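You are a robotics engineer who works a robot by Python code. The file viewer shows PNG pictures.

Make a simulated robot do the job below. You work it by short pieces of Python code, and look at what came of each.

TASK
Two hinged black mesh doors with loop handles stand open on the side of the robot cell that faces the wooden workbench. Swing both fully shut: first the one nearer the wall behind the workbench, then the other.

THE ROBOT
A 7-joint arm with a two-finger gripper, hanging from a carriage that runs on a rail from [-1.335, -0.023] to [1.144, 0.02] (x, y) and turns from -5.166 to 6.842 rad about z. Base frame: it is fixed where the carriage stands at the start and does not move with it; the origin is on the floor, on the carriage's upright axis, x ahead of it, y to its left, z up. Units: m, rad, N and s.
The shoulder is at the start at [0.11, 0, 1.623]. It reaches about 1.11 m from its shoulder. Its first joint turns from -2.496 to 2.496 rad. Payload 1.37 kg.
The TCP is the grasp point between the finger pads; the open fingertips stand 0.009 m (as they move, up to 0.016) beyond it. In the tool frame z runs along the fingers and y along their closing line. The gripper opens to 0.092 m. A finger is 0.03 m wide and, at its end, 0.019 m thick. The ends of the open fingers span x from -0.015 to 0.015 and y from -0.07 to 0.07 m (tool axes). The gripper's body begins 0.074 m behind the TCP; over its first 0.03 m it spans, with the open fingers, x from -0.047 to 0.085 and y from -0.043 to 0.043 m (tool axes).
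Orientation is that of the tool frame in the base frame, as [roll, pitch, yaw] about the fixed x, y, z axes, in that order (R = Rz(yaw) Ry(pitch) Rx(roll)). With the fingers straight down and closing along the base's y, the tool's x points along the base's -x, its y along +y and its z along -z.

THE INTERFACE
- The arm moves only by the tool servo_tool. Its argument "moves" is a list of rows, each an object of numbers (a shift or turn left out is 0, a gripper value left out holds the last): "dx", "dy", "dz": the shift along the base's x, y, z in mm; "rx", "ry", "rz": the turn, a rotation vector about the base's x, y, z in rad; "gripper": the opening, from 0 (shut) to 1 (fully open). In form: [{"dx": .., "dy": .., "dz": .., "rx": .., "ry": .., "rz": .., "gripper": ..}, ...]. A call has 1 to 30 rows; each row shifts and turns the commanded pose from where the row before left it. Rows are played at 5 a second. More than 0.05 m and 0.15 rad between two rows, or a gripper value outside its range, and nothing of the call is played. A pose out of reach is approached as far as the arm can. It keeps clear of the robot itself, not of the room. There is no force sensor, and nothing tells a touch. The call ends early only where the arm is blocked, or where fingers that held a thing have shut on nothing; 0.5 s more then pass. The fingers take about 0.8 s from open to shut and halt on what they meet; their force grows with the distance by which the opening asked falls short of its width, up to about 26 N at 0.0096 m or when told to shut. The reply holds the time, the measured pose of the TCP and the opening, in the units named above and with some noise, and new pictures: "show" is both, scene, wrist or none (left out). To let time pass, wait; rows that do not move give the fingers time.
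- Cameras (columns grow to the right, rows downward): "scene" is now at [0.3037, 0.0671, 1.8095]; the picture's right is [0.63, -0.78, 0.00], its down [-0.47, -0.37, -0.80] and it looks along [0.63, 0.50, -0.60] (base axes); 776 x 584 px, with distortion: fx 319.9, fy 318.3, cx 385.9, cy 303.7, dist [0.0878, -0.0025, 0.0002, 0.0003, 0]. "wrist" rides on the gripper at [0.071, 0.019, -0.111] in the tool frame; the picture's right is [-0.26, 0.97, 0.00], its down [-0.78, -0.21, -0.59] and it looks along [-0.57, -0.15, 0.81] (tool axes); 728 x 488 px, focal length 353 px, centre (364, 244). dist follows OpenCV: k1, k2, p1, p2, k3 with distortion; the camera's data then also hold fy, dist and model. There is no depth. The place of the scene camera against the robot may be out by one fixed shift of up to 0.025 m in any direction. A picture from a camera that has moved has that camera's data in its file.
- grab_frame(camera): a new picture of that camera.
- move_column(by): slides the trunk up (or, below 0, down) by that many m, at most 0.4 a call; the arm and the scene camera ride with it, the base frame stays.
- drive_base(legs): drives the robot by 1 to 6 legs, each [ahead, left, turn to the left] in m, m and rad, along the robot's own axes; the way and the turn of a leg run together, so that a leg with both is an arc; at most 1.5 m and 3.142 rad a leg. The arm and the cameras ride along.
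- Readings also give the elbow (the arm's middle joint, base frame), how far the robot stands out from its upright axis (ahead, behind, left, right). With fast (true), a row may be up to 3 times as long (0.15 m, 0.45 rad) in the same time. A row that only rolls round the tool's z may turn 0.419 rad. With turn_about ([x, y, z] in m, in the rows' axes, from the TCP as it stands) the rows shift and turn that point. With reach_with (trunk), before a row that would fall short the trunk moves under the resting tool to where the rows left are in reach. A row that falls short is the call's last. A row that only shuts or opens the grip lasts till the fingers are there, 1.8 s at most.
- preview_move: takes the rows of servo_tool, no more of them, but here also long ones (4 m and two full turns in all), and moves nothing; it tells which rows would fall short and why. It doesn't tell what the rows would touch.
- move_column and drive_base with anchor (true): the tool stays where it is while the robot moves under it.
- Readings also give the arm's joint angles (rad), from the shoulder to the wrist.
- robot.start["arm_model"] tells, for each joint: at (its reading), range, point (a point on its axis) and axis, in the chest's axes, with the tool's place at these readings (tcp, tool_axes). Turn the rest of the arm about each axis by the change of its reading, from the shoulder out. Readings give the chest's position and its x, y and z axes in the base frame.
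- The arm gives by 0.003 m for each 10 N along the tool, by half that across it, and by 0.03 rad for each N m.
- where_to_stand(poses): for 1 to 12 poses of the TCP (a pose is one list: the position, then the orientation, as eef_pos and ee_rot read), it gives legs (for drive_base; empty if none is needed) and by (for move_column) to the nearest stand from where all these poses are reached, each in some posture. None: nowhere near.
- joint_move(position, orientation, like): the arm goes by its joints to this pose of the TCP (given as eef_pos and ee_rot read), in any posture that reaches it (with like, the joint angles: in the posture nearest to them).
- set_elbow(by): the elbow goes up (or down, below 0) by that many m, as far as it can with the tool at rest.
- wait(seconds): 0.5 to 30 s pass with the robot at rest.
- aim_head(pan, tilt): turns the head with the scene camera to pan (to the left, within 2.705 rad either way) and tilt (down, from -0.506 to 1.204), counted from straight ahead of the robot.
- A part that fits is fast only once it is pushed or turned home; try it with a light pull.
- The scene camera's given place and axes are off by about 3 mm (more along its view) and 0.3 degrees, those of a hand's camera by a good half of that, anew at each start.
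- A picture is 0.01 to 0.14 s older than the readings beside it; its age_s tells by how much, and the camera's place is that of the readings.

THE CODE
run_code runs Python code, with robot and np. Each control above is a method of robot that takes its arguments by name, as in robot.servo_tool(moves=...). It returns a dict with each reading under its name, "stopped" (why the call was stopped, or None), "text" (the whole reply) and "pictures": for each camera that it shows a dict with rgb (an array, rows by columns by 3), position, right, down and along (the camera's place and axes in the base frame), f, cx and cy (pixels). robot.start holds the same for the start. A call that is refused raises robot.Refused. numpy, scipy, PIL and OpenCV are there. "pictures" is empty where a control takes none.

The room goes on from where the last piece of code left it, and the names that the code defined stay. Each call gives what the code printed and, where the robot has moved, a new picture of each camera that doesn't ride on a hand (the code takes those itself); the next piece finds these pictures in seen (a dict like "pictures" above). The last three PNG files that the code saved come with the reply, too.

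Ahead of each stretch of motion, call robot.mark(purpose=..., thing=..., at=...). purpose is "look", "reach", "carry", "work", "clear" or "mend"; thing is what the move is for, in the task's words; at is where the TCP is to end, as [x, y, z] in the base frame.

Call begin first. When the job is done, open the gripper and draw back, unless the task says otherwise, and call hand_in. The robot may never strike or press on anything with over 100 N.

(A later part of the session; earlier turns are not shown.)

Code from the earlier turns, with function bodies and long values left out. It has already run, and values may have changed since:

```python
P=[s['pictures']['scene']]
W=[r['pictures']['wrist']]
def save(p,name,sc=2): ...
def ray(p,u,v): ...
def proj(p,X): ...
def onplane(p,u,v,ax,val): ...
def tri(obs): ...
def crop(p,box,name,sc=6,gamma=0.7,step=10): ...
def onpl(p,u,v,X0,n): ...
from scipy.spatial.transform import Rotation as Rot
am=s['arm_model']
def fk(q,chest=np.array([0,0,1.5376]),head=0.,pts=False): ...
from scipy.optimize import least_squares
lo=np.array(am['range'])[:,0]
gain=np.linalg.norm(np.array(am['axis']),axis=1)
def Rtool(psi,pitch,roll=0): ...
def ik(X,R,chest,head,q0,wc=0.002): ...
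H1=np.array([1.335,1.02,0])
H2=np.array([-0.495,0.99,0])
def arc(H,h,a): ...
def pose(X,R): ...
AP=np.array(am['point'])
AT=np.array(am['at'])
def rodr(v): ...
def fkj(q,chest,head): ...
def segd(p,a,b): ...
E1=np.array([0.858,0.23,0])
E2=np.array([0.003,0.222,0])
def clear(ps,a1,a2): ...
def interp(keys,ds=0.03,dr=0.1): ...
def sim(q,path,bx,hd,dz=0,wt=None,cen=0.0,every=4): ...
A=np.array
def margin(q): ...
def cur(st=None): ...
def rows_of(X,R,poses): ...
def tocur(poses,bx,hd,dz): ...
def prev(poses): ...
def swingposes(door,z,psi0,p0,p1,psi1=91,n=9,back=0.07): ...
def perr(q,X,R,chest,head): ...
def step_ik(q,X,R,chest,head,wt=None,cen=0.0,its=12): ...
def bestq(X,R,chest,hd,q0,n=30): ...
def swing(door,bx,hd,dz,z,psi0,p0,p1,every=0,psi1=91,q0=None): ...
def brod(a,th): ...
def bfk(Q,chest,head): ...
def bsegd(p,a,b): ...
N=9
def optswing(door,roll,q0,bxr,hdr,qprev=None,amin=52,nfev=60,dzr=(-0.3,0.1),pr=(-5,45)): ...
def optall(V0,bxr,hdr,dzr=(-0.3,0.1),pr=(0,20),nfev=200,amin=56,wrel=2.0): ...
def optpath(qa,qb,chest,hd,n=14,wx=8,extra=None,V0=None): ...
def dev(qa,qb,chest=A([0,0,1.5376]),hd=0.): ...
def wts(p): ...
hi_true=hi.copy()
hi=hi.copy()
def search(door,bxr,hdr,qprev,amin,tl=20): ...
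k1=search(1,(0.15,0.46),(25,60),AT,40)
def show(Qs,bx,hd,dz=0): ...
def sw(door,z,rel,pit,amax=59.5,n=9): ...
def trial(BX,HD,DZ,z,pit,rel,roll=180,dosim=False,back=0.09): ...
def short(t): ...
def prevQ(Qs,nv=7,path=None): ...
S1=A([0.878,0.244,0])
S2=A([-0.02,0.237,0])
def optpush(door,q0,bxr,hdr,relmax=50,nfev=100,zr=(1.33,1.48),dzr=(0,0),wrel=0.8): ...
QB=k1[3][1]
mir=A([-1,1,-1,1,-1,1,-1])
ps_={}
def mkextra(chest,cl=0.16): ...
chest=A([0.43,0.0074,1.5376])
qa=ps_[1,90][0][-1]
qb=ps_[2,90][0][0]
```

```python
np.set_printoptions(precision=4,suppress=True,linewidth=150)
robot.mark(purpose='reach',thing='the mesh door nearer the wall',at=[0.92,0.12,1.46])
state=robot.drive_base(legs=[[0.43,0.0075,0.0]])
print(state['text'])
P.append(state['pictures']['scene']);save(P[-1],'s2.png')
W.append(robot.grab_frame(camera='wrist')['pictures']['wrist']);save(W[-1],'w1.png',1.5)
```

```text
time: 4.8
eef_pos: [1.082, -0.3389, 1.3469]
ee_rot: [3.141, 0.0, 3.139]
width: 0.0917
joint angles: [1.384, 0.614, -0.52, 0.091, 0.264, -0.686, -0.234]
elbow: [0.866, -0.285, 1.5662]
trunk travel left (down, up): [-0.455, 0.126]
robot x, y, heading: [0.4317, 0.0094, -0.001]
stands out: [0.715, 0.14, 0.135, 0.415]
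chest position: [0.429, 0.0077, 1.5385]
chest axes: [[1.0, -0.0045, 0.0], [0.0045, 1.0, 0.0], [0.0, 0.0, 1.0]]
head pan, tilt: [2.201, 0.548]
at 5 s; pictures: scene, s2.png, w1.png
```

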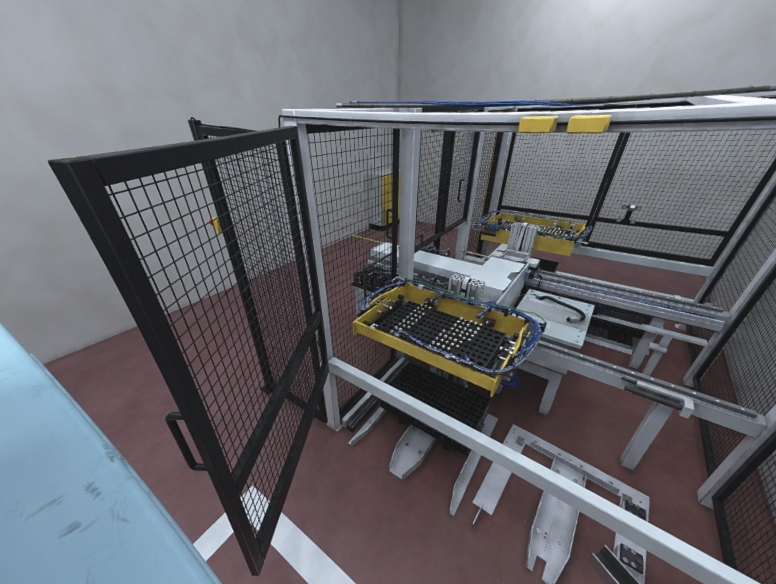

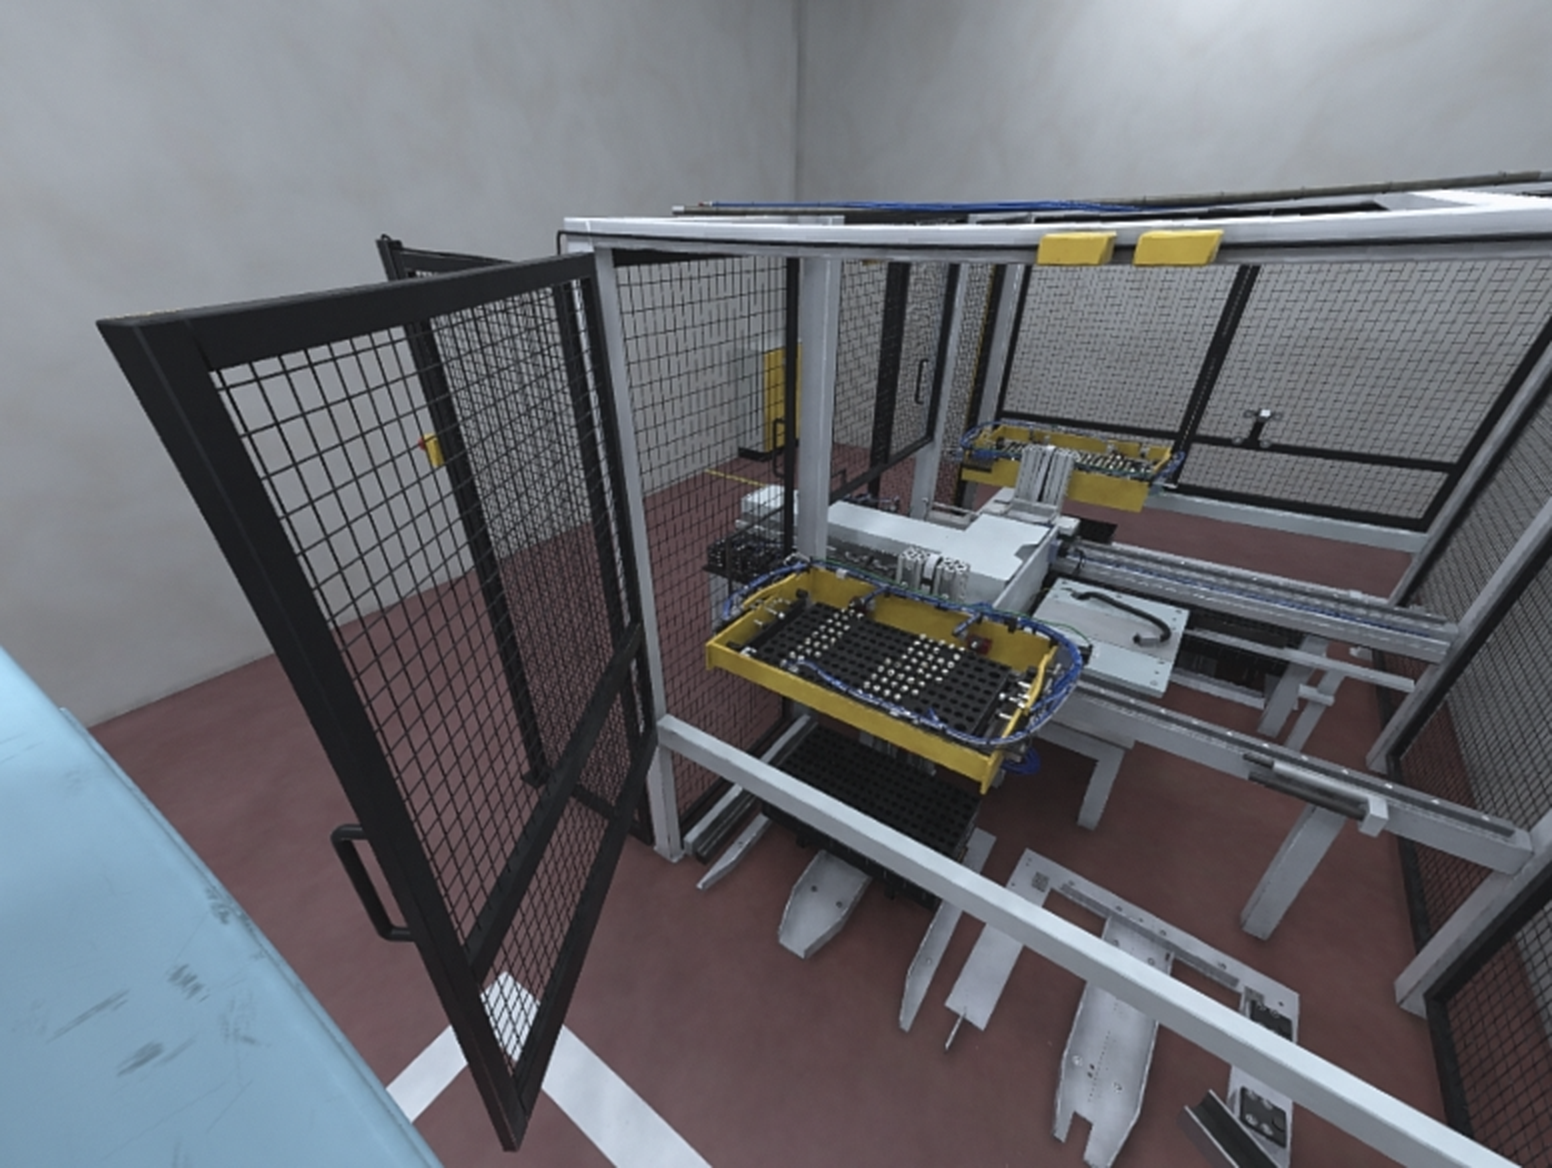

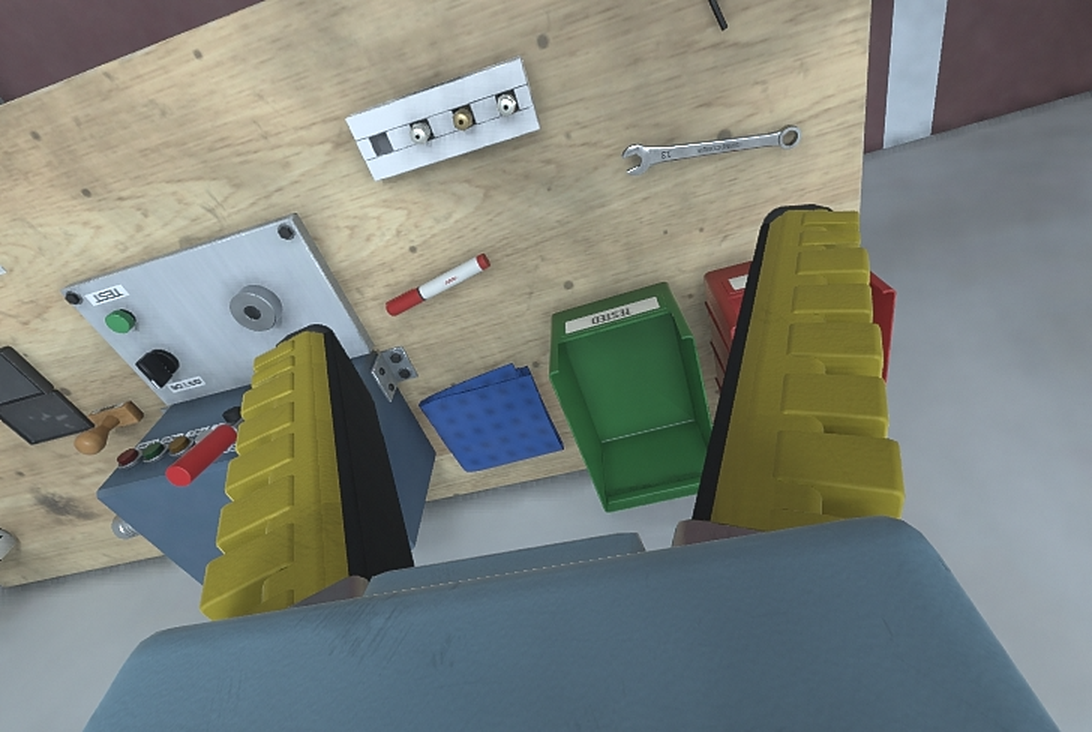

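```python
P[2]=seen['scene']
print({k:v for k,v in P[2].items() if k!='rgb'})
crop(P[2],(30,140,130,210),'c0.png',10)
crop(P[2],(265,95,345,155),'c1.png',12)
crop(P[2],(150,340,360,584),'c2.png',5)
```

```text
{'position': array([0.5844, 0.0965, 1.8195]), 'right': array([0.8105, 0.5857, 0.    ]), 'down': array([ 0.3054, -0.4226, -0.8533]), 'along': array([-0.4998,  0.6916, -0.5214]), 'f': 319.9, 'cx': 385.9, 'cy': 303.7, 'fy': 318.3, 'dist': array([ 0.0878, -0.0025,  0.0002,  0.0003,  0.    ]), 'model': 'radial', 'age_s': 0.019}
at 5 s; pictures: c0.png, c1.png, c2.png
```

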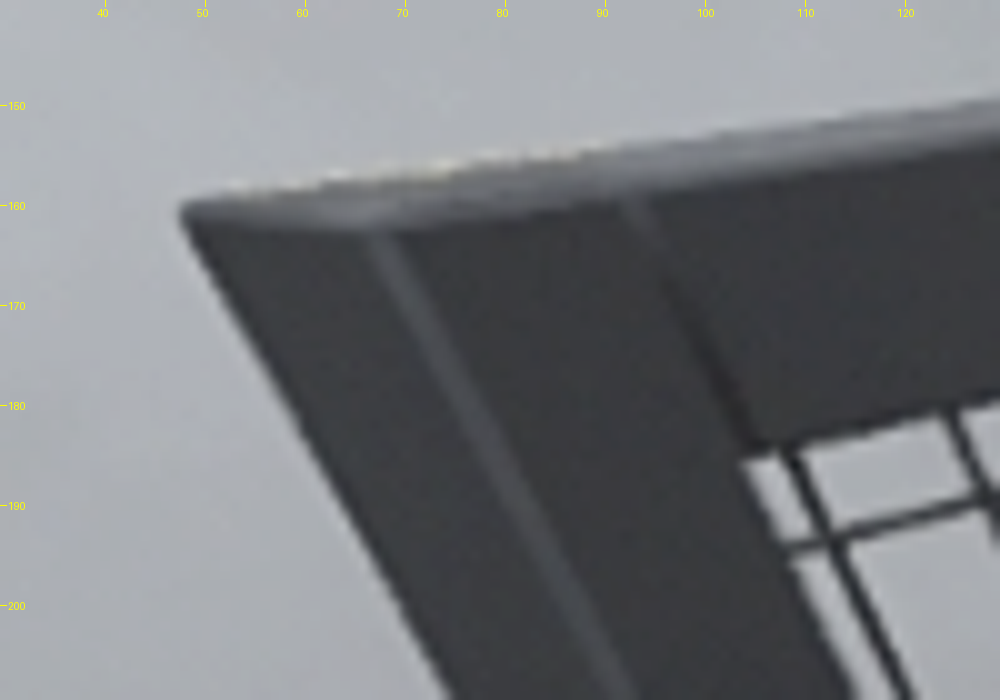

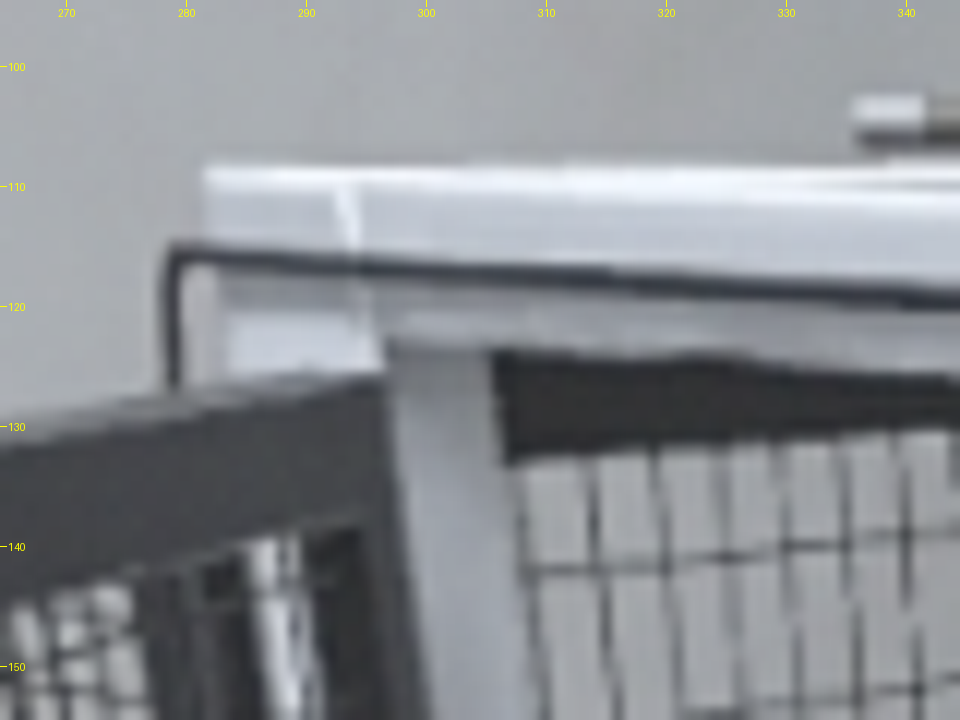

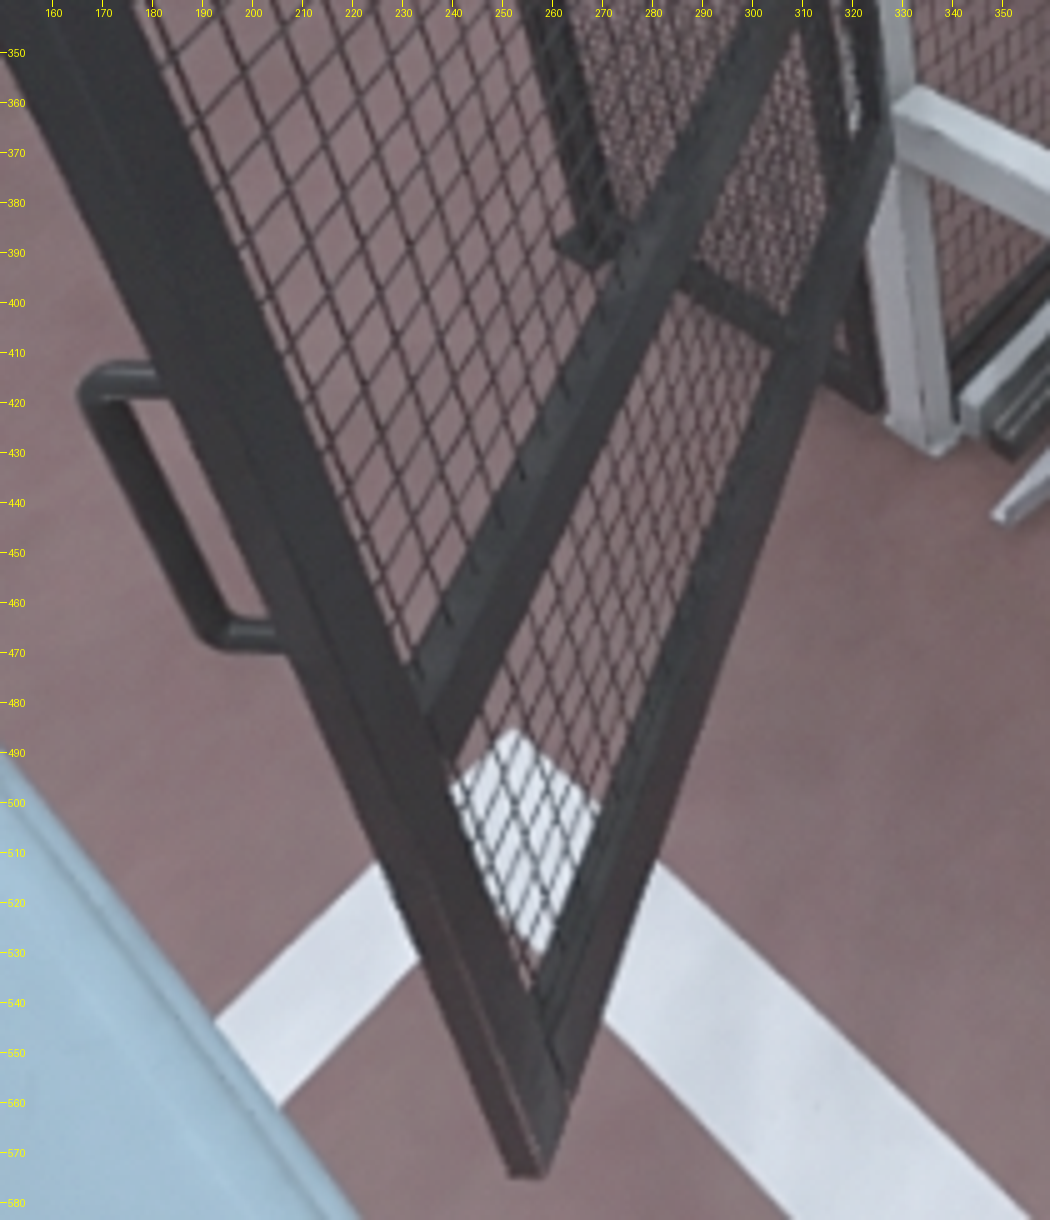

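```python
print('d2 outer top corner',tri([(P[1],299.5,236),(P[2],47.5,160)]))
print('d2 inner top corner',tri([(P[1],334,237),(P[2],66.5,162)]))
print('d2 stile inner',tri([(P[1],344,220),(P[2],92,158)]))
print('d2 hinge end inner',tri([(P[1],398,131.5),(P[2],296.5,125.5)]))
print('post2 top',tri([(P[1],394.5,112),(P[2],293,109)]),tri([(P[1],377.5,112.5),(P[2],281.3,108.5)]))
print('line corner',tri([(P[1],307.3,535.5),(P[2],252,484.7)]))
print('handle2',tri([(P[1],317,552),(P[2],169,416)]))
print('wrench',tri([(W[0],460,300),(W[1],421,106)]),tri([(W[1],526.5,90.3),(P[0],623.5,431)]))
robot.mark(purpose='look',thing='the mesh door nearer the wall',at=state['eef_pos'])
state=robot.aim_head(pan=0.0,tilt=0.6)
print(state['text'])
P.append(state['pictures']['scene']);save(P[-1],'s3.png')
```

```text
d2 outer top corner (array([-0.0131,  0.2229,  1.7472]), [array([ 0.3, -1.3]), array([-0.1,  0.7])])
d2 inner top corner (array([0.0075, 0.2337, 1.7472]), [array([ 0.1, -0.3]), array([-0. ,  0.2])])
d2 stile inner (array([-0.0112,  0.2639,  1.7478]), [array([ 0.1, -0.3]), array([0. , 0.2])])
d2 hinge end inner (array([-0.465 ,  1.0001,  1.7505]), [array([0., 0.]), array([-0., -0.])])
post2 top (array([-0.4901,  1.0166,  1.7981]), [array([ 0. , -0.1]), array([0. , 0.1])]) (array([-0.5537,  1.017 ,  1.7971]), [array([ 0. , -0.5]), array([0.1, 0.4])])
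line corner (array([-0.6218,  0.5078,  0.0118]), [array([-0.,  0.]), array([ 0., -0.])])
handle2 (array([-0.0617,  0.2153,  1.2527]), [array([-0.1,  0.2]), array([ 0.1, -0.1])])
wrench (array([ 1.1763, -0.2731,  0.9006]), [array([-1.8,  0.3]), array([ 2.6, -0.7])]) (array([ 1.195 , -0.1229,  0.9055]), [array([0.8, 0.5]), array([0.3, 0.5])])
time: 7.2
eef_pos: [1.0825, -0.3389, 1.3469]
ee_rot: [3.141, 0.0, 3.137]
width: 0.0917
joint angles: [1.384, 0.614, -0.52, 0.091, 0.264, -0.686, -0.234]
elbow: [0.866, -0.285, 1.5662]
trunk travel left (down, up): [-0.455, 0.126]
robot x, y, heading: [0.4322, 0.0094, -0.001]
stands out: [0.715, 0.14, 0.1, 0.415]
chest position: [0.4295, 0.0077, 1.5385]
chest axes: [[1.0, -0.0045, 0.0], [0.0045, 1.0, 0.0], [0.0, 0.0, 1.0]]
head pan, tilt: [0.0, 0.6]
at 7 s; pictures: scene, s3.png
```

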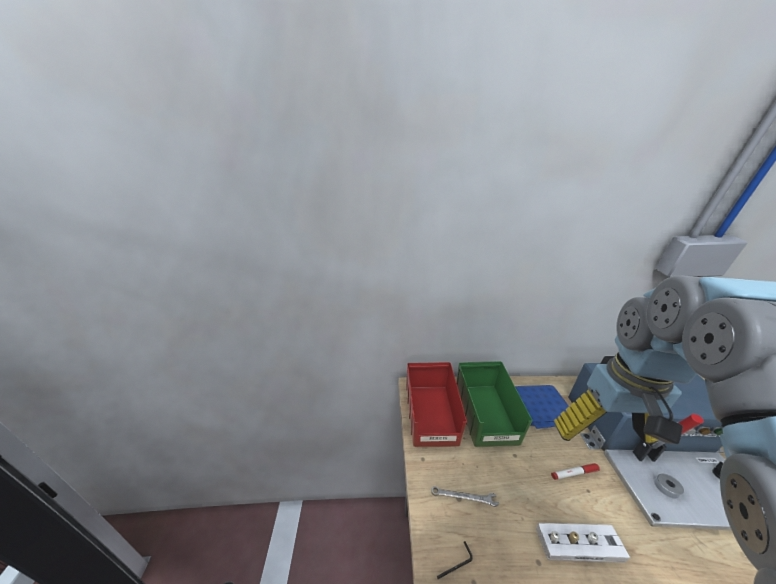

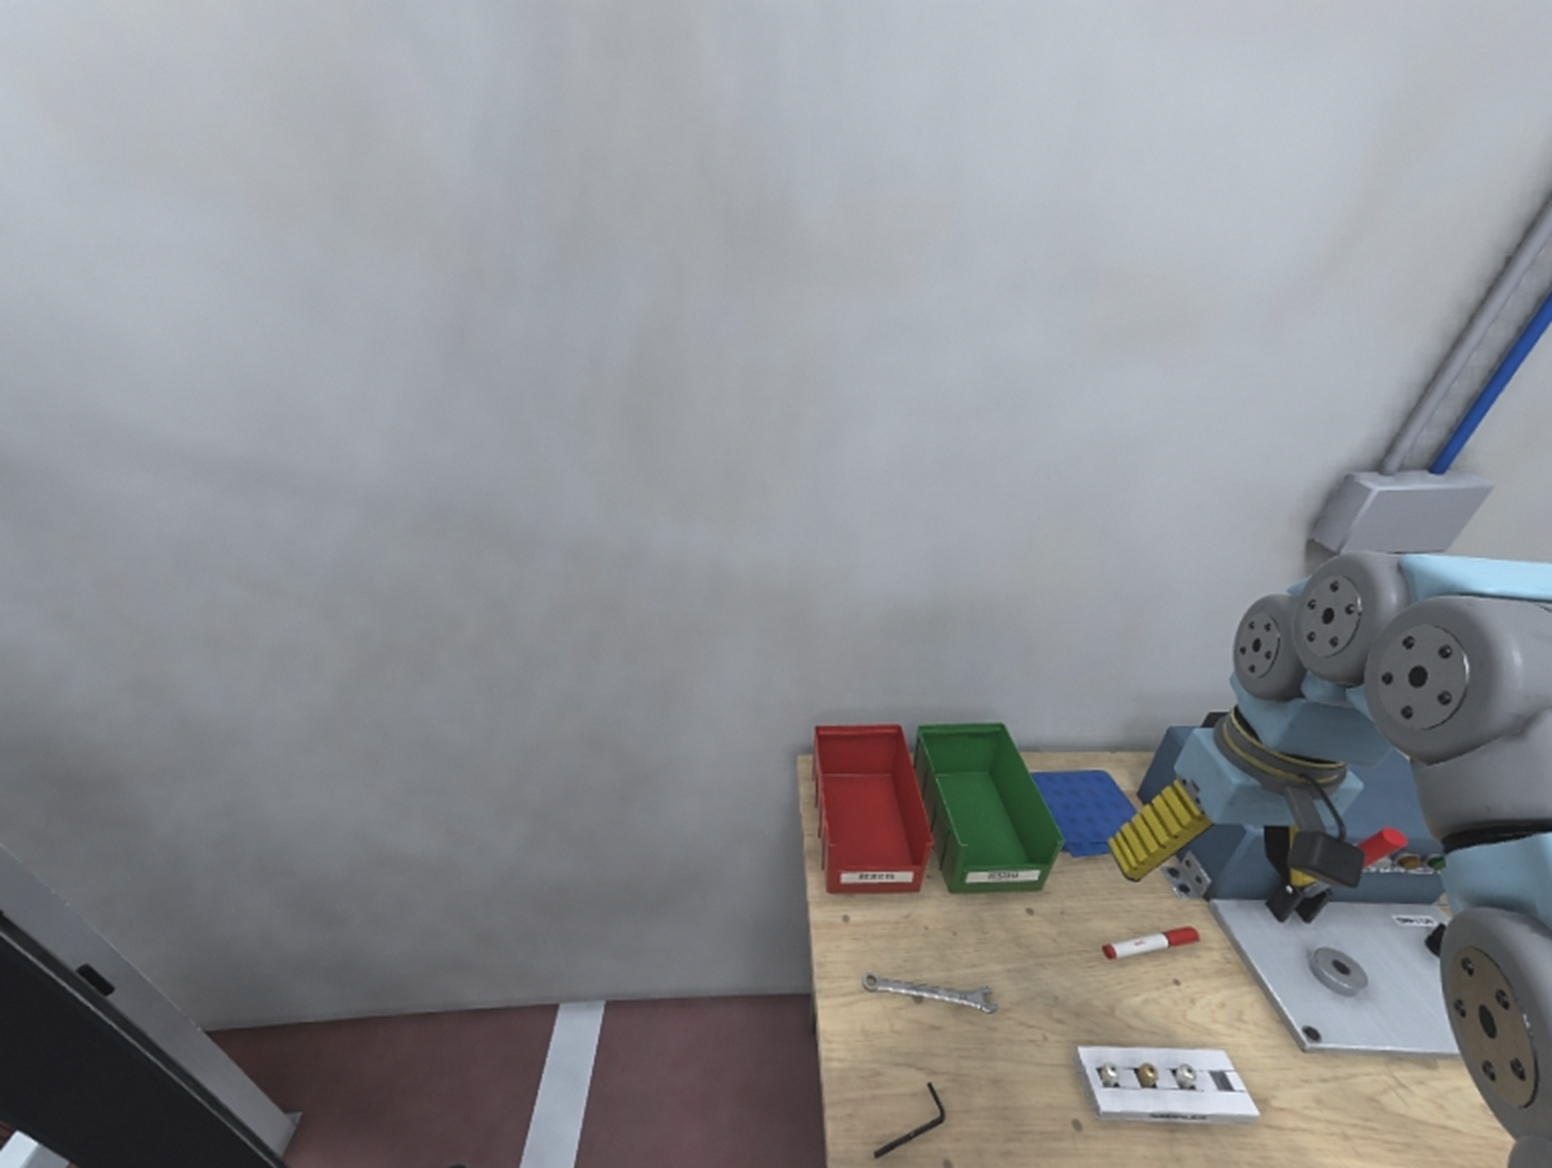

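```python
hi=hi_true.copy()
Lk=0.0682
ax0=fkj(np.zeros(7),[0,0,0],0.)[2][3:].T/gain[:,None];print(np.round(ax0,2));ax0=np.round(ax0)
CH=[(0,0.0),(1,0.085),(1,Lk),(1,Lk),(2,Lk),(2,Lk),(3,Lk),(3,Lk),(3,Lk),(3,Lk),(4,Lk),(5,0.061),(5,Lk),(5,Lk),(6,0.06)]
def bfk(Q,chest,head,axes=False):
    R=brod(A([0,0,1.]),head*np.ones(Q.shape[:-1]));t=chest+R@A([0.11,0,0.085]);ps=[];ax=[]
    Rs=[brod(ax0[j],Q[...,j]) for j in range(7)]
    for j,l in CH:
        t=t-R[...,2]*l;ps.append(t);ax.append(R@ax0[j]);R=R@Rs[j]
    X=t-R[...,2]*0.153
    o=(X,R*A([-1,1,-1]),np.stack(ps+[X],-2))
    return o+(ax,) if axes else o
def fkj(q,chest,head):
    X,R,ps,ax=bfk(A(q),A(chest,float),head,True);J=np.zeros((6,7))
    ax=A(ax);cr=np.cross(ax,X-ps[:-1])
    for k,(j,l) in enumerate(CH): J[:3,j]+=cr[k];J[3:,j]+=ax[k]
    return X,R,J,ps
X,R,J,ps=fkj(AT,[0,0,0],0.);print(X,am['tcp'],R,ps[[0,3,5,9,10,13,14]]-AP)
def clear(ps,a1,a2):
    pts=ps[:15,:2]
    return min(segd(pts,H1[:2],arc(H1,E1,a1)[:2]).min(),segd(pts,H2[:2],arc(H2,E2,a2)[:2]).min())
def sim(q,path,bx,hd,dz=0,wt=None,cen=0.0,every=4):
    chest=np.array([bx,0.0173*bx,1.5376+dz]);me=0;mc=9
    for i,(X,R,a1,a2) in enumerate(path):
        q,e,ps=step_ik(q,X,R,chest,np.radians(hd),wt,cen);c=clear(ps,a1,a2);me=max(me,e);mc=min(mc,c)
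        if every and (i%every==0 or i==len(path)-1): print('  ',np.round(X,2),np.round(q,2),'e%.3f c%.2f'%(e,c),np.round(ps[9],2))
    print(' max err %.3f min clear %.2f'%(me,mc),np.round(q,2))
    return q
def show(Qs,bx,hd,dz=0):
    X,R,ps=bfk(Qs,A([bx,0.0173*bx,1.5376+dz]),np.radians(hd))
    for i in range(len(Qs)): print(i,Qs[i].round(2),X[i].round(2),'psi',round(np.degrees(np.arctan2(R[i][1,2],R[i][0,2]))),'pit',round(-np.degrees(np.arcsin(np.clip(R[i][2,2],-1,1)))),'roll',round(np.degrees(np.arctan2(R[i][2,1],-R[i][2,0]))),'el',ps[i,9].round(2),'wr',ps[i,13].round(2))
def optpush(door,q0,bxr,hdr,relmax=45,nfev=100,zr=(1.36,1.5),dzr=(0,0),wrel=0.8,qprev=None):
    H,h,E,sg=(H1,S1,E1,-1) if door==1 else (H2,S2,E2,1)
    ang=np.r_[0,np.linspace(0,60,N-1)]*sg
    hp=A([arc(H,h,a) for a in ang]);ep=A([arc(H,E,a) for a in ang]);hp[0]+=A([-sg*0.03,-0.075,0])
    nin=np.radians(91-sg*59+ang);nin=np.stack([np.cos(nin),np.sin(nin)],1)
    def res(V):
        Q=V[:,:7*N].reshape(-1,N,7);bx,hd,dz,zh=V[:,7*N:].T
        chest=np.stack([bx,0.0173*bx,1.5376+dz],1)[:,None]
        X,R,ps=bfk(Q,chest,hd[:,None]);z=R[...,2];B=len(V)
        tg=np.broadcast_to(hp,X.shape).copy();tg[...,2]=zh[:,None]
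        e1=(X+0.02*z-tg)*300
        up=R[...,2,1:]
        rel=np.arctan2(nin[:,0]*z[...,1]-nin[:,1]*z[...,0],(z[...,:2]*nin).sum(-1))
        e3=np.maximum(0,np.abs(rel[:,1:])-np.radians(relmax))*60
        mg=np.minimum(Q-lo,hi-Q)*gain
        e4=np.maximum(0,0.45-mg)*5
        e6=np.maximum(0,0.11-bsegd(ps[...,:15,:2],H[:2],ep[:,None,:2]))*50
        o=[e1,up*1.5,np.diff(up,axis=1)*4,e3,e4,np.diff(Q,axis=1)*gain,e6,rel*wrel*np.r_[np.ones(N-1),3],np.diff(rel,axis=1)*1.0]
        return np.concatenate([k.reshape(B,-1) for k in o],1)
    L=np.r_[np.tile(lo,N),bxr[0],np.radians(hdr[0]),dzr[0],zr[0]]-1e-6
    U=np.r_[np.tile(hi,N),bxr[1],np.radians(hdr[1]),dzr[1],zr[1]]+1e-6
    v=np.clip(np.r_[q0.ravel(),np.mean(bxr),np.radians(np.mean(hdr)),0,1.42],L+5e-7,U-5e-7)
    def jac(v):
        r=res(np.vstack([v,v+1e-6*np.eye(len(v))]));return ((r[1:]-r[0])/1e-6).T
    so=least_squares(lambda v:res(v[None])[0],v,jac,bounds=(L,U),max_nfev=nfev)
    return so.cost,so.x[:7*N].reshape(N,7),so.x[7*N:]*A([1,57.3,1,1])
pn={}
for door,bx,hd in [(1,0.43,60),(1,0.43,90),(2,0.43,90)]:
    c,Qs,pr=optpush(door,ps_[door,hd][0],(bx,bx),(hd,hd),nfev=200);pn[door,hd]=(Qs,pr)
    print(door,c,pr);show(Qs,*pr[:3])
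```

```text
[[ 0.  0. -1.]
 [-0. -1.  0.]
 [-1.  0. -0.]
 [-0. -1.  0.]
 [-0. -0. -1.]
 [-0. -1.  0.]
 [-0. -0. -1.]]
[ 0.6537 -0.3442 -0.1912] [0.6534, -0.3442, -0.1913] [[-1.     -0.0003  0.0004]
 [-0.0003  1.      0.0002]
 [-0.0004  0.0002 -1.    ]] [[ 0.      0.      0.    ]
 [-0.      0.     -0.0001]
 [ 0.     -0.0001 -0.    ]
 [ 0.0001 -0.     -0.0001]
 [ 0.0001 -0.     -0.    ]
 [ 0.0002 -0.      0.0001]
 [ 0.0002 -0.      0.0001]]
1 2.5117474008439618 [ 0.43   60.0044 -0.      1.5   ]
0 [ 1.43  0.24  0.22  0.44  2.43 -0.54 -0.65] [0.91 0.15 1.5 ] psi 92 pit -9 roll 0 el [ 0.78 -0.12  1.27] wr [ 0.92 -0.06  1.46]
1 [ 1.26  0.24  0.2   0.44  2.43 -0.55 -0.63] [0.88 0.23 1.5 ] psi 105 pit -9 roll 0 el [ 0.82 -0.06  1.27] wr [0.94 0.02 1.46]
2 [ 1.13  0.21  0.15  0.51  2.43 -0.54 -0.48] [0.78 0.3  1.5 ] psi 120 pit -7 roll 0 el [0.82 0.01 1.27] wr [0.88 0.12 1.47]
3 [ 0.81  0.21  0.13  0.53  2.33 -0.53 -0.41] [0.68 0.4  1.5 ] psi 136 pit -5 roll 0 el [0.83 0.14 1.27] wr [0.84 0.25 1.48]
4 [ 0.46  0.22  0.12  0.54  2.1  -0.5  -0.38] [0.6  0.51 1.5 ] psi 143 pit -3 roll 0 el [0.8  0.26 1.28] wr [0.77 0.38 1.49]
5 [ 0.13  0.22  0.13  0.53  1.74 -0.46 -0.34] [0.54 0.62 1.5 ] psi 139 pit -2 roll 0 el [0.74 0.35 1.29] wr [0.7  0.48 1.49]
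6 [-0.18  0.25  0.15  0.5   1.34 -0.41 -0.32] [0.48 0.75 1.5 ] psi 129 pit -2 roll 0 el [0.67 0.43 1.3 ] wr [0.62 0.58 1.49]
7 [-0.46  0.3   0.15  0.41  0.92 -0.34 -0.33] [0.45 0.88 1.5 ] psi 117 pit -2 roll 0 el [0.58 0.5  1.32] wr [0.55 0.69 1.49]
8 [-0.67  0.4   0.13  0.25  0.48 -0.21 -0.3 ] [0.44 1.01 1.5 ] psi 101 pit -1 roll 0 el [0.49 0.57 1.38] wr [0.48 0.8  1.5 ]
1 2.772227426234636 [ 0.43   90.0066 -0.      1.5   ]
0 [ 1.88  0.25  0.23  0.39  2.42 -0.54 -0.79] [0.91 0.15 1.49] psi 90 pit -15 roll 1 el [ 0.75 -0.09  1.27] wr [ 0.91 -0.06  1.44]
1 [ 1.73  0.25  0.19  0.37  2.44 -0.58 -0.77] [0.88 0.23 1.49] psi 105 pit -16 roll 1 el [ 0.79 -0.03  1.26] wr [0.94 0.03 1.44]
2 [ 1.66  0.21  0.17  0.47  2.43 -0.54 -0.59] [0.78 0.3  1.5 ] psi 115 pit -11 roll 0 el [0.77 0.02 1.26] wr [0.87 0.11 1.45]
3 [ 1.41  0.2   0.14  0.51  2.34 -0.52 -0.48] [0.68 0.4  1.5 ] psi 129 pit -8 roll 0 el [0.78 0.12 1.26] wr [0.81 0.23 1.47]
4 [ 1.1   0.21  0.12  0.54  2.12 -0.49 -0.42] [0.6  0.51 1.5 ] psi 136 pit -6 roll 0 el [0.76 0.23 1.27] wr [0.75 0.36 1.48]
5 [ 0.77  0.22  0.13  0.53  1.79 -0.45 -0.37] [0.53 0.62 1.5 ] psi 134 pit -4 roll 0 el [0.71 0.33 1.28] wr [0.68 0.47 1.48]
6 [ 0.45  0.24  0.15  0.5   1.4  -0.4  -0.34] [0.48 0.75 1.5 ] psi 126 pit -3 roll 0 el [0.64 0.42 1.29] wr [0.61 0.57 1.49]
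7 [ 0.16  0.29  0.15  0.42  0.99 -0.34 -0.35] [0.45 0.88 1.5 ] psi 115 pit -3 roll 0 el [0.56 0.5  1.32] wr [0.54 0.68 1.49]
8 [-0.06  0.38  0.13  0.27  0.56 -0.23 -0.33] [0.44 1.01 1.5 ] psi 100 pit -2 roll 0 el [0.47 0.57 1.37] wr [0.47 0.8  1.49]
2 2.624851575064831 [ 0.43   90.0067 -0.      1.5   ]
0 [-1.89  0.25 -0.24  0.39 -2.42 -0.54  0.78] [-0.05  0.14  1.5 ] psi 92 pit -14 roll -1 el [ 0.12 -0.1   1.27] wr [-0.04 -0.06  1.44]
1 [-1.74  0.25 -0.21  0.38 -2.43 -0.57  0.76] [-0.02  0.22  1.5 ] psi 77 pit -14 roll -1 el [ 0.08 -0.04  1.27] wr [-0.07  0.02  1.44]
2 [-1.67  0.22 -0.17  0.47 -2.43 -0.54  0.59] [0.08 0.3  1.5 ] psi 66 pit -10 roll 0 el [0.09 0.01 1.26] wr [-0.01  0.11  1.46]
3 [-1.43  0.21 -0.14  0.51 -2.33 -0.52  0.48] [0.17 0.39 1.5 ] psi 53 pit -7 roll 0 el [0.08 0.11 1.26] wr [0.04 0.23 1.47]
4 [-1.12  0.21 -0.13  0.54 -2.11 -0.49  0.42] [0.25 0.5  1.5 ] psi 47 pit -5 roll 0 el [0.1  0.22 1.27] wr [0.1  0.35 1.48]
5 [-0.8   0.22 -0.14  0.53 -1.78 -0.45  0.37] [0.31 0.62 1.5 ] psi 49 pit -4 roll 0 el [0.14 0.32 1.28] wr [0.17 0.46 1.48]
6 [-0.48  0.24 -0.15  0.5  -1.39 -0.4   0.33] [0.35 0.74 1.5 ] psi 56 pit -3 roll 0 el [0.21 0.41 1.29] wr [0.24 0.57 1.49]
7 [-0.2   0.29 -0.15  0.42 -0.98 -0.34  0.34] [0.38 0.87 1.5 ] psi 67 pit -2 roll 0 el [0.29 0.49 1.32] wr [0.3  0.68 1.49]
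8 [ 0.03  0.38 -0.13  0.28 -0.55 -0.23  0.32] [0.39 1.   1.5 ] psi 82 pit -1 roll 0 el [0.37 0.57 1.37] wr [0.36 0.79 1.49]
at 7 s; pictures: none, as the robot has not moved
```

```python
chest=A(state['chest position']);hd0=state['robot x, y, heading'][2]
Xp=A([0.91,0.13,1.48]);Rp=Rtool(88,-15)
qp,e,ps=bestq(Xp,Rp,chest,0,A([0.3,0.2,0.2,0.5,2.4,-0.45,-0.7]));print(qp,e)
q0=np.clip(A(state['joint angles']),lo,hi)
def ex1(Qq,X,R,ps):
    return [np.maximum(0,A([.15]*15+[.10])-bsegd(ps[...,:2],H1[:2],E1[:2]))*30,np.diff(Qq,2,axis=1)*gain*2]
Qi=optpath(q0,qp,chest,hd0,n=7,wx=8,extra=ex1);show(Qi,0.43,0)
Xs,Rs,_=bfk(Qi,chest,hd0);via=list(zip(Xs[1:],Rs[1:]))
turn=[tocur([(Xp,Rp)],0.43,h,0)[0] for h in (22,45,67,90)]
Xw,Rw,_=bfk(pn[1,90][0][1:],chest,np.pi/2)
print(prev(via+turn+tocur(list(zip(Xw,Rw)),0.43,90,0)))
for wt in (np.ones(7),gain):
    q=sim(q0,interp([(*v,0,0) for v in zip(Xs,Rs)]),0.43,0,0,wt,0.0,every=5)
    for h in range(0,91,5): q,e,ps=step_ik(q,Xp,Rp,chest,np.radians(h),wt)
    print(q,e)
    q=sim(q,interp([(Xp,Rp,0,0)]+[(x,r,a,0) for x,r,a in zip(Xw,Rw,np.linspace(0,-60,8))]),0.43,90,0,wt,0.0,every=6)
```

```text
[ 0.4311  0.1371  0.0377  0.5574  2.1008 -0.494  -0.4813] 4.5474234011899795e-05
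0 [ 1.38  0.61 -0.52  0.09  0.26 -0.68 -0.23] [ 1.09 -0.34  1.35] psi -16 pit 89 roll -16 el [ 0.87 -0.28  1.57] wr [ 1.08 -0.34  1.56]
1 [ 1.39  0.53 -0.46  0.15  0.57 -0.64 -0.28] [ 1.14 -0.3   1.36] psi 46 pit 59 roll 41 el [ 0.84 -0.33  1.51] wr [ 1.06 -0.38  1.55]
2 [ 1.33  0.44 -0.39  0.2   0.86 -0.62 -0.33] [ 1.16 -0.25  1.39] psi 49 pit 33 roll 40 el [ 0.84 -0.33  1.43] wr [ 1.05 -0.39  1.51]
3 [ 1.2   0.35 -0.33  0.26  1.13 -0.61 -0.36] [ 1.16 -0.2   1.42] psi 53 pit 12 roll 36 el [ 0.84 -0.31  1.35] wr [ 1.03 -0.37  1.46]
4 [ 1.04  0.28 -0.26  0.33  1.39 -0.61 -0.39] [ 1.13 -0.14  1.44] psi 58 pit -2 roll 30 el [ 0.84 -0.26  1.29] wr [ 1.02 -0.32  1.43]
5 [ 0.88  0.23 -0.18  0.39  1.61 -0.59 -0.4 ] [ 1.09 -0.07  1.45] psi 64 pit -10 roll 22 el [ 0.84 -0.22  1.25] wr [ 0.99 -0.26  1.41]
6 [ 0.72  0.19 -0.11  0.45  1.81 -0.57 -0.42] [ 1.03 -0.01  1.46] psi 71 pit -14 roll 14 el [ 0.82 -0.18  1.22] wr [ 0.97 -0.2   1.41]
7 [ 0.58  0.16 -0.04  0.51  1.97 -0.53 -0.45] [0.98 0.06 1.47] psi 79 pit -15 roll 7 el [ 0.81 -0.15  1.21] wr [ 0.94 -0.14  1.42]
8 [ 0.43  0.14  0.04  0.56  2.1  -0.49 -0.48] [0.91 0.13 1.48] psi 88 pit -15 roll 0 el [ 0.8  -0.13  1.21] wr [ 0.9  -0.08  1.42]
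every row is in reach
   [ 1.1  -0.33  1.35] [ 1.39  0.6  -0.51  0.11  0.31 -0.68 -0.24] e0.000 c0.39 [ 0.86 -0.29  1.56]
   [ 1.14 -0.3   1.37] [ 1.33  0.51 -0.42  0.18  0.53 -0.67 -0.27] e0.000 c0.39 [ 0.85 -0.32  1.5 ]
   [ 1.16 -0.25  1.39] [ 1.33  0.44 -0.39  0.2   0.86 -0.63 -0.32] e0.000 c0.39 [ 0.84 -0.33  1.43]
   [ 1.15 -0.18  1.43] [ 1.34  0.33 -0.44  0.26  1.05 -0.61 -0.43] e0.000 c0.39 [ 0.83 -0.29  1.34]
   [ 1.09 -0.07  1.45] [ 1.24  0.18 -0.54  0.36  1.06 -0.68 -0.53] e0.000 c0.34 [ 0.84 -0.17  1.28]
   [1.   0.03 1.47] [ 0.86  0.14 -0.39  0.47  1.45 -0.68 -0.43] e0.000 c0.29 [ 0.84 -0.1   1.23]
   [0.93 0.11 1.48] [ 0.62  0.11 -0.36  0.54  1.6  -0.68 -0.39] e0.000 c0.25 [ 0.82 -0.04  1.22]
   [0.91 0.13 1.48] [ 0.57  0.11 -0.36  0.55  1.62 -0.68 -0.38] e0.000 c0.24 [ 0.82 -0.03  1.22]
 max err 0.000 min clear 0.24 [ 0.57  0.11 -0.36  0.55  1.62 -0.68 -0.38]
[ 2.182   0.2404 -0.0579  0.3892  2.0417 -0.6011 -0.7153] 1.004584114206971e-05
   [0.9  0.15 1.48] [ 2.15  0.24 -0.08  0.39  2.04 -0.61 -0.69] e0.000 c0.23 [ 0.77 -0.06  1.25]
   [0.82 0.27 1.5 ] [ 1.96  0.22 -0.16  0.44  2.   -0.64 -0.51] e0.000 c0.16 [0.78 0.05 1.25]
   [0.7  0.38 1.5 ] [ 1.66  0.19 -0.21  0.5   1.92 -0.65 -0.33] e0.000 c0.18 [0.76 0.17 1.25]
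   [0.6  0.51 1.5 ] [ 1.23  0.19 -0.19  0.54  1.73 -0.62 -0.32] e0.000 c0.18 [0.72 0.29 1.26]
   [0.52 0.65 1.5 ] [ 0.8   0.21 -0.07  0.54  1.45 -0.52 -0.37] e0.000 c0.17 [0.66 0.38 1.27]
   [0.47 0.8  1.5 ] [ 0.38  0.26  0.07  0.48  1.13 -0.41 -0.36] e0.000 c0.17 [0.6  0.46 1.3 ]
   [0.44 0.96 1.5 ] [-0.    0.34  0.16  0.34  0.74 -0.28 -0.34] e0.000 c0.18 [0.51 0.54 1.34]
   [0.44 1.01 1.5 ] [-0.11  0.38  0.17  0.27  0.61 -0.22 -0.34] e0.000 c0.18 [0.47 0.57 1.37]
 max err 0.000 min clear 0.16 [-0.11  0.38  0.17  0.27  0.61 -0.22 -0.34]
   [ 1.1  -0.33  1.35] [ 1.4   0.6  -0.51  0.1   0.33 -0.67 -0.24] e0.000 c0.39 [ 0.86 -0.29  1.56]
   [ 1.14 -0.3   1.37] [ 1.42  0.55 -0.47  0.13  0.6  -0.63 -0.29] e0.000 c0.39 [ 0.84 -0.33  1.52]
   [ 1.16 -0.25  1.39] [ 1.46  0.47 -0.47  0.15  0.87 -0.58 -0.38] e0.000 c0.39 [ 0.82 -0.34  1.45]
   [ 1.15 -0.18  1.43] [ 1.58  0.35 -0.58  0.18  0.97 -0.57 -0.55] e0.000 c0.39 [ 0.81 -0.3   1.37]
   [ 1.09 -0.07  1.45] [ 1.26  0.18 -0.55  0.35  1.03 -0.68 -0.54] e0.000 c0.34 [ 0.84 -0.17  1.28]
   [1.   0.03 1.47] [ 0.86  0.14 -0.39  0.47  1.44 -0.68 -0.43] e0.000 c0.29 [ 0.84 -0.1   1.23]
   [0.93 0.11 1.48] [ 0.62  0.11 -0.36  0.54  1.6  -0.68 -0.39] e0.000 c0.25 [ 0.82 -0.04  1.22]
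   [0.91 0.13 1.48] [ 0.57  0.11 -0.36  0.55  1.61 -0.68 -0.38] e0.000 c0.24 [ 0.82 -0.03  1.22]
 max err 0.000 min clear 0.24 [ 0.57  0.11 -0.36  0.55  1.61 -0.68 -0.38]
[ 2.3192  0.232  -0.2019  0.3841  1.8465 -0.6351 -0.6938] 1.54042977612619e-05
   [0.9  0.15 1.48] [ 2.28  0.23 -0.21  0.38  1.85 -0.64 -0.67] e0.000 c0.23 [ 0.77 -0.04  1.25]
   [0.82 0.27 1.5 ] [ 2.04  0.21 -0.26  0.43  1.86 -0.67 -0.49] e0.000 c0.16 [0.78 0.07 1.25]
   [0.7  0.38 1.5 ] [ 1.7   0.18 -0.29  0.5   1.83 -0.68 -0.31] e0.000 c0.18 [0.76 0.19 1.25]
   [0.6  0.51 1.5 ] [ 1.28  0.18 -0.29  0.53  1.6  -0.66 -0.33] e0.000 c0.18 [0.7  0.31 1.26]
   [0.52 0.65 1.5 ] [ 0.88  0.2  -0.25  0.54  1.21 -0.6  -0.44] e0.000 c0.17 [0.62 0.4  1.27]
   [0.47 0.8  1.5 ] [ 0.56  0.24 -0.22  0.48  0.78 -0.48 -0.53] e0.000 c0.17 [0.54 0.47 1.3 ]
   [0.44 0.96 1.5 ] [ 0.36  0.33 -0.19  0.34  0.39 -0.3  -0.46] e0.000 c0.18 [0.49 0.54 1.34]
   [0.44 1.01 1.5 ] [ 0.28  0.38 -0.16  0.27  0.26 -0.23 -0.34] e0.000 c0.18 [0.47 0.57 1.37]
 max err 0.000 min clear 0.16 [ 0.28  0.38 -0.16  0.27  0.26 -0.23 -0.34]
at 7 s; pictures: scene
```

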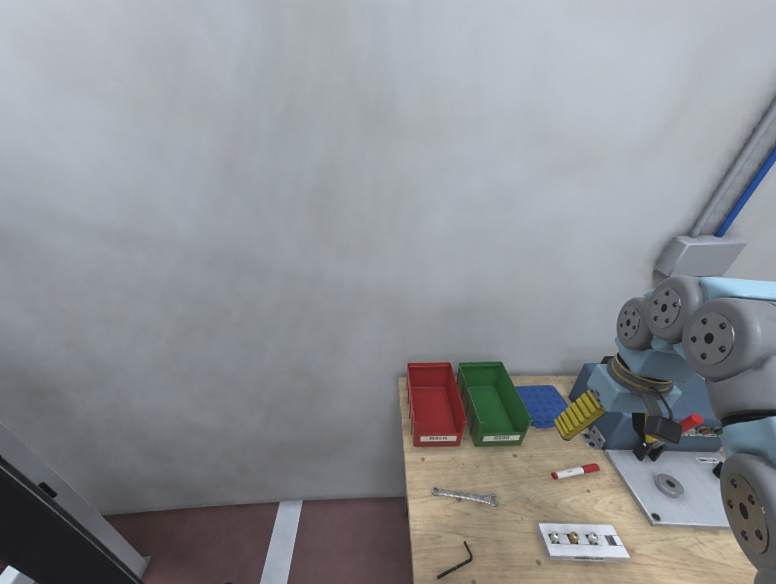

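```python
from scipy.interpolate import CubicSpline
from scipy.spatial.transform import RotationSpline
def smooth(poses,vx=0.04,vr=0.13,ramp=(0.35,0.7),end=(0.7,0.35)):
    Xk=A([p[0] for p in poses]);Rk=Rot.from_matrix(A([p[1] for p in poses]))
    d=np.maximum(np.linalg.norm(np.diff(Xk,axis=0),axis=1)/vx,(Rk[1:]*Rk[:-1].inv()).magnitude()/vr)
    u=np.r_[0,np.cumsum(d)];cs=CubicSpline(u,Xk);rs=RotationSpline(u,Rk)
    uu=np.linspace(0,u[-1],600);Rr=rs(uu)
    dd=np.r_[0,np.cumsum(np.maximum(np.linalg.norm(np.diff(cs(uu),axis=0),axis=1)/vx,(Rr[1:]*Rr[:-1].inv()).magnitude()/vr))]
    n=max(0,int(np.ceil(dd[-1]-sum(ramp)-sum(end))));w=np.r_[ramp,np.ones(n),end]
    us=np.interp(np.cumsum(w)/w.sum()*dd[-1],dd,uu)
    return list(zip(cs(us),rs(us).as_matrix()))
path=smooth([cur()]+via);rows=rows_of(*cur(),path)
for i,rw in enumerate(rows): rw['gripper']=float(np.clip(1-(i-3)/10,0,1))
print(len(rows),robot.preview_move(moves=rows)['text'])
assert len(rows)<=30 and 'every row' in robot.preview_move(moves=rows)['text']
robot.mark(purpose='reach',thing='the mesh door nearer the wall',at=list(map(float,Xp)))
state=robot.servo_tool(moves=rows,show='both');print(state['text'])
P.append(state['pictures']['scene']);W.append(state['pictures']['wrist']);save(W[-1],'w2.png')
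```

```text
24 every row is in reach
time: 12.4
eef_pos: [0.9097, 0.1285, 1.4812]
ee_rot: [0.011, 1.309, 1.542]
width: 0.0001
joint angles: [0.483, 0.127, -0.117, 0.559, 1.904, -0.562, -0.407]
elbow: [0.811, -0.0885, 1.2075]
joints allow a turn about the tool's z of: [3.84, -2.618]
trunk travel left (down, up): [-0.455, 0.126]
robot x, y, heading: [0.4322, 0.0094, -0.001]
stands out: [0.533, 0.14, 0.143, 0.197]
chest position: [0.43, 0.0071, 1.5397]
chest axes: [[1.0, -0.0045, 0.0], [0.0045, 1.0, 0.0], [0.0, 0.0, 1.0]]
head pan, tilt: [0.0, 0.6]
at 12 s; pictures: scene, w2.png
```

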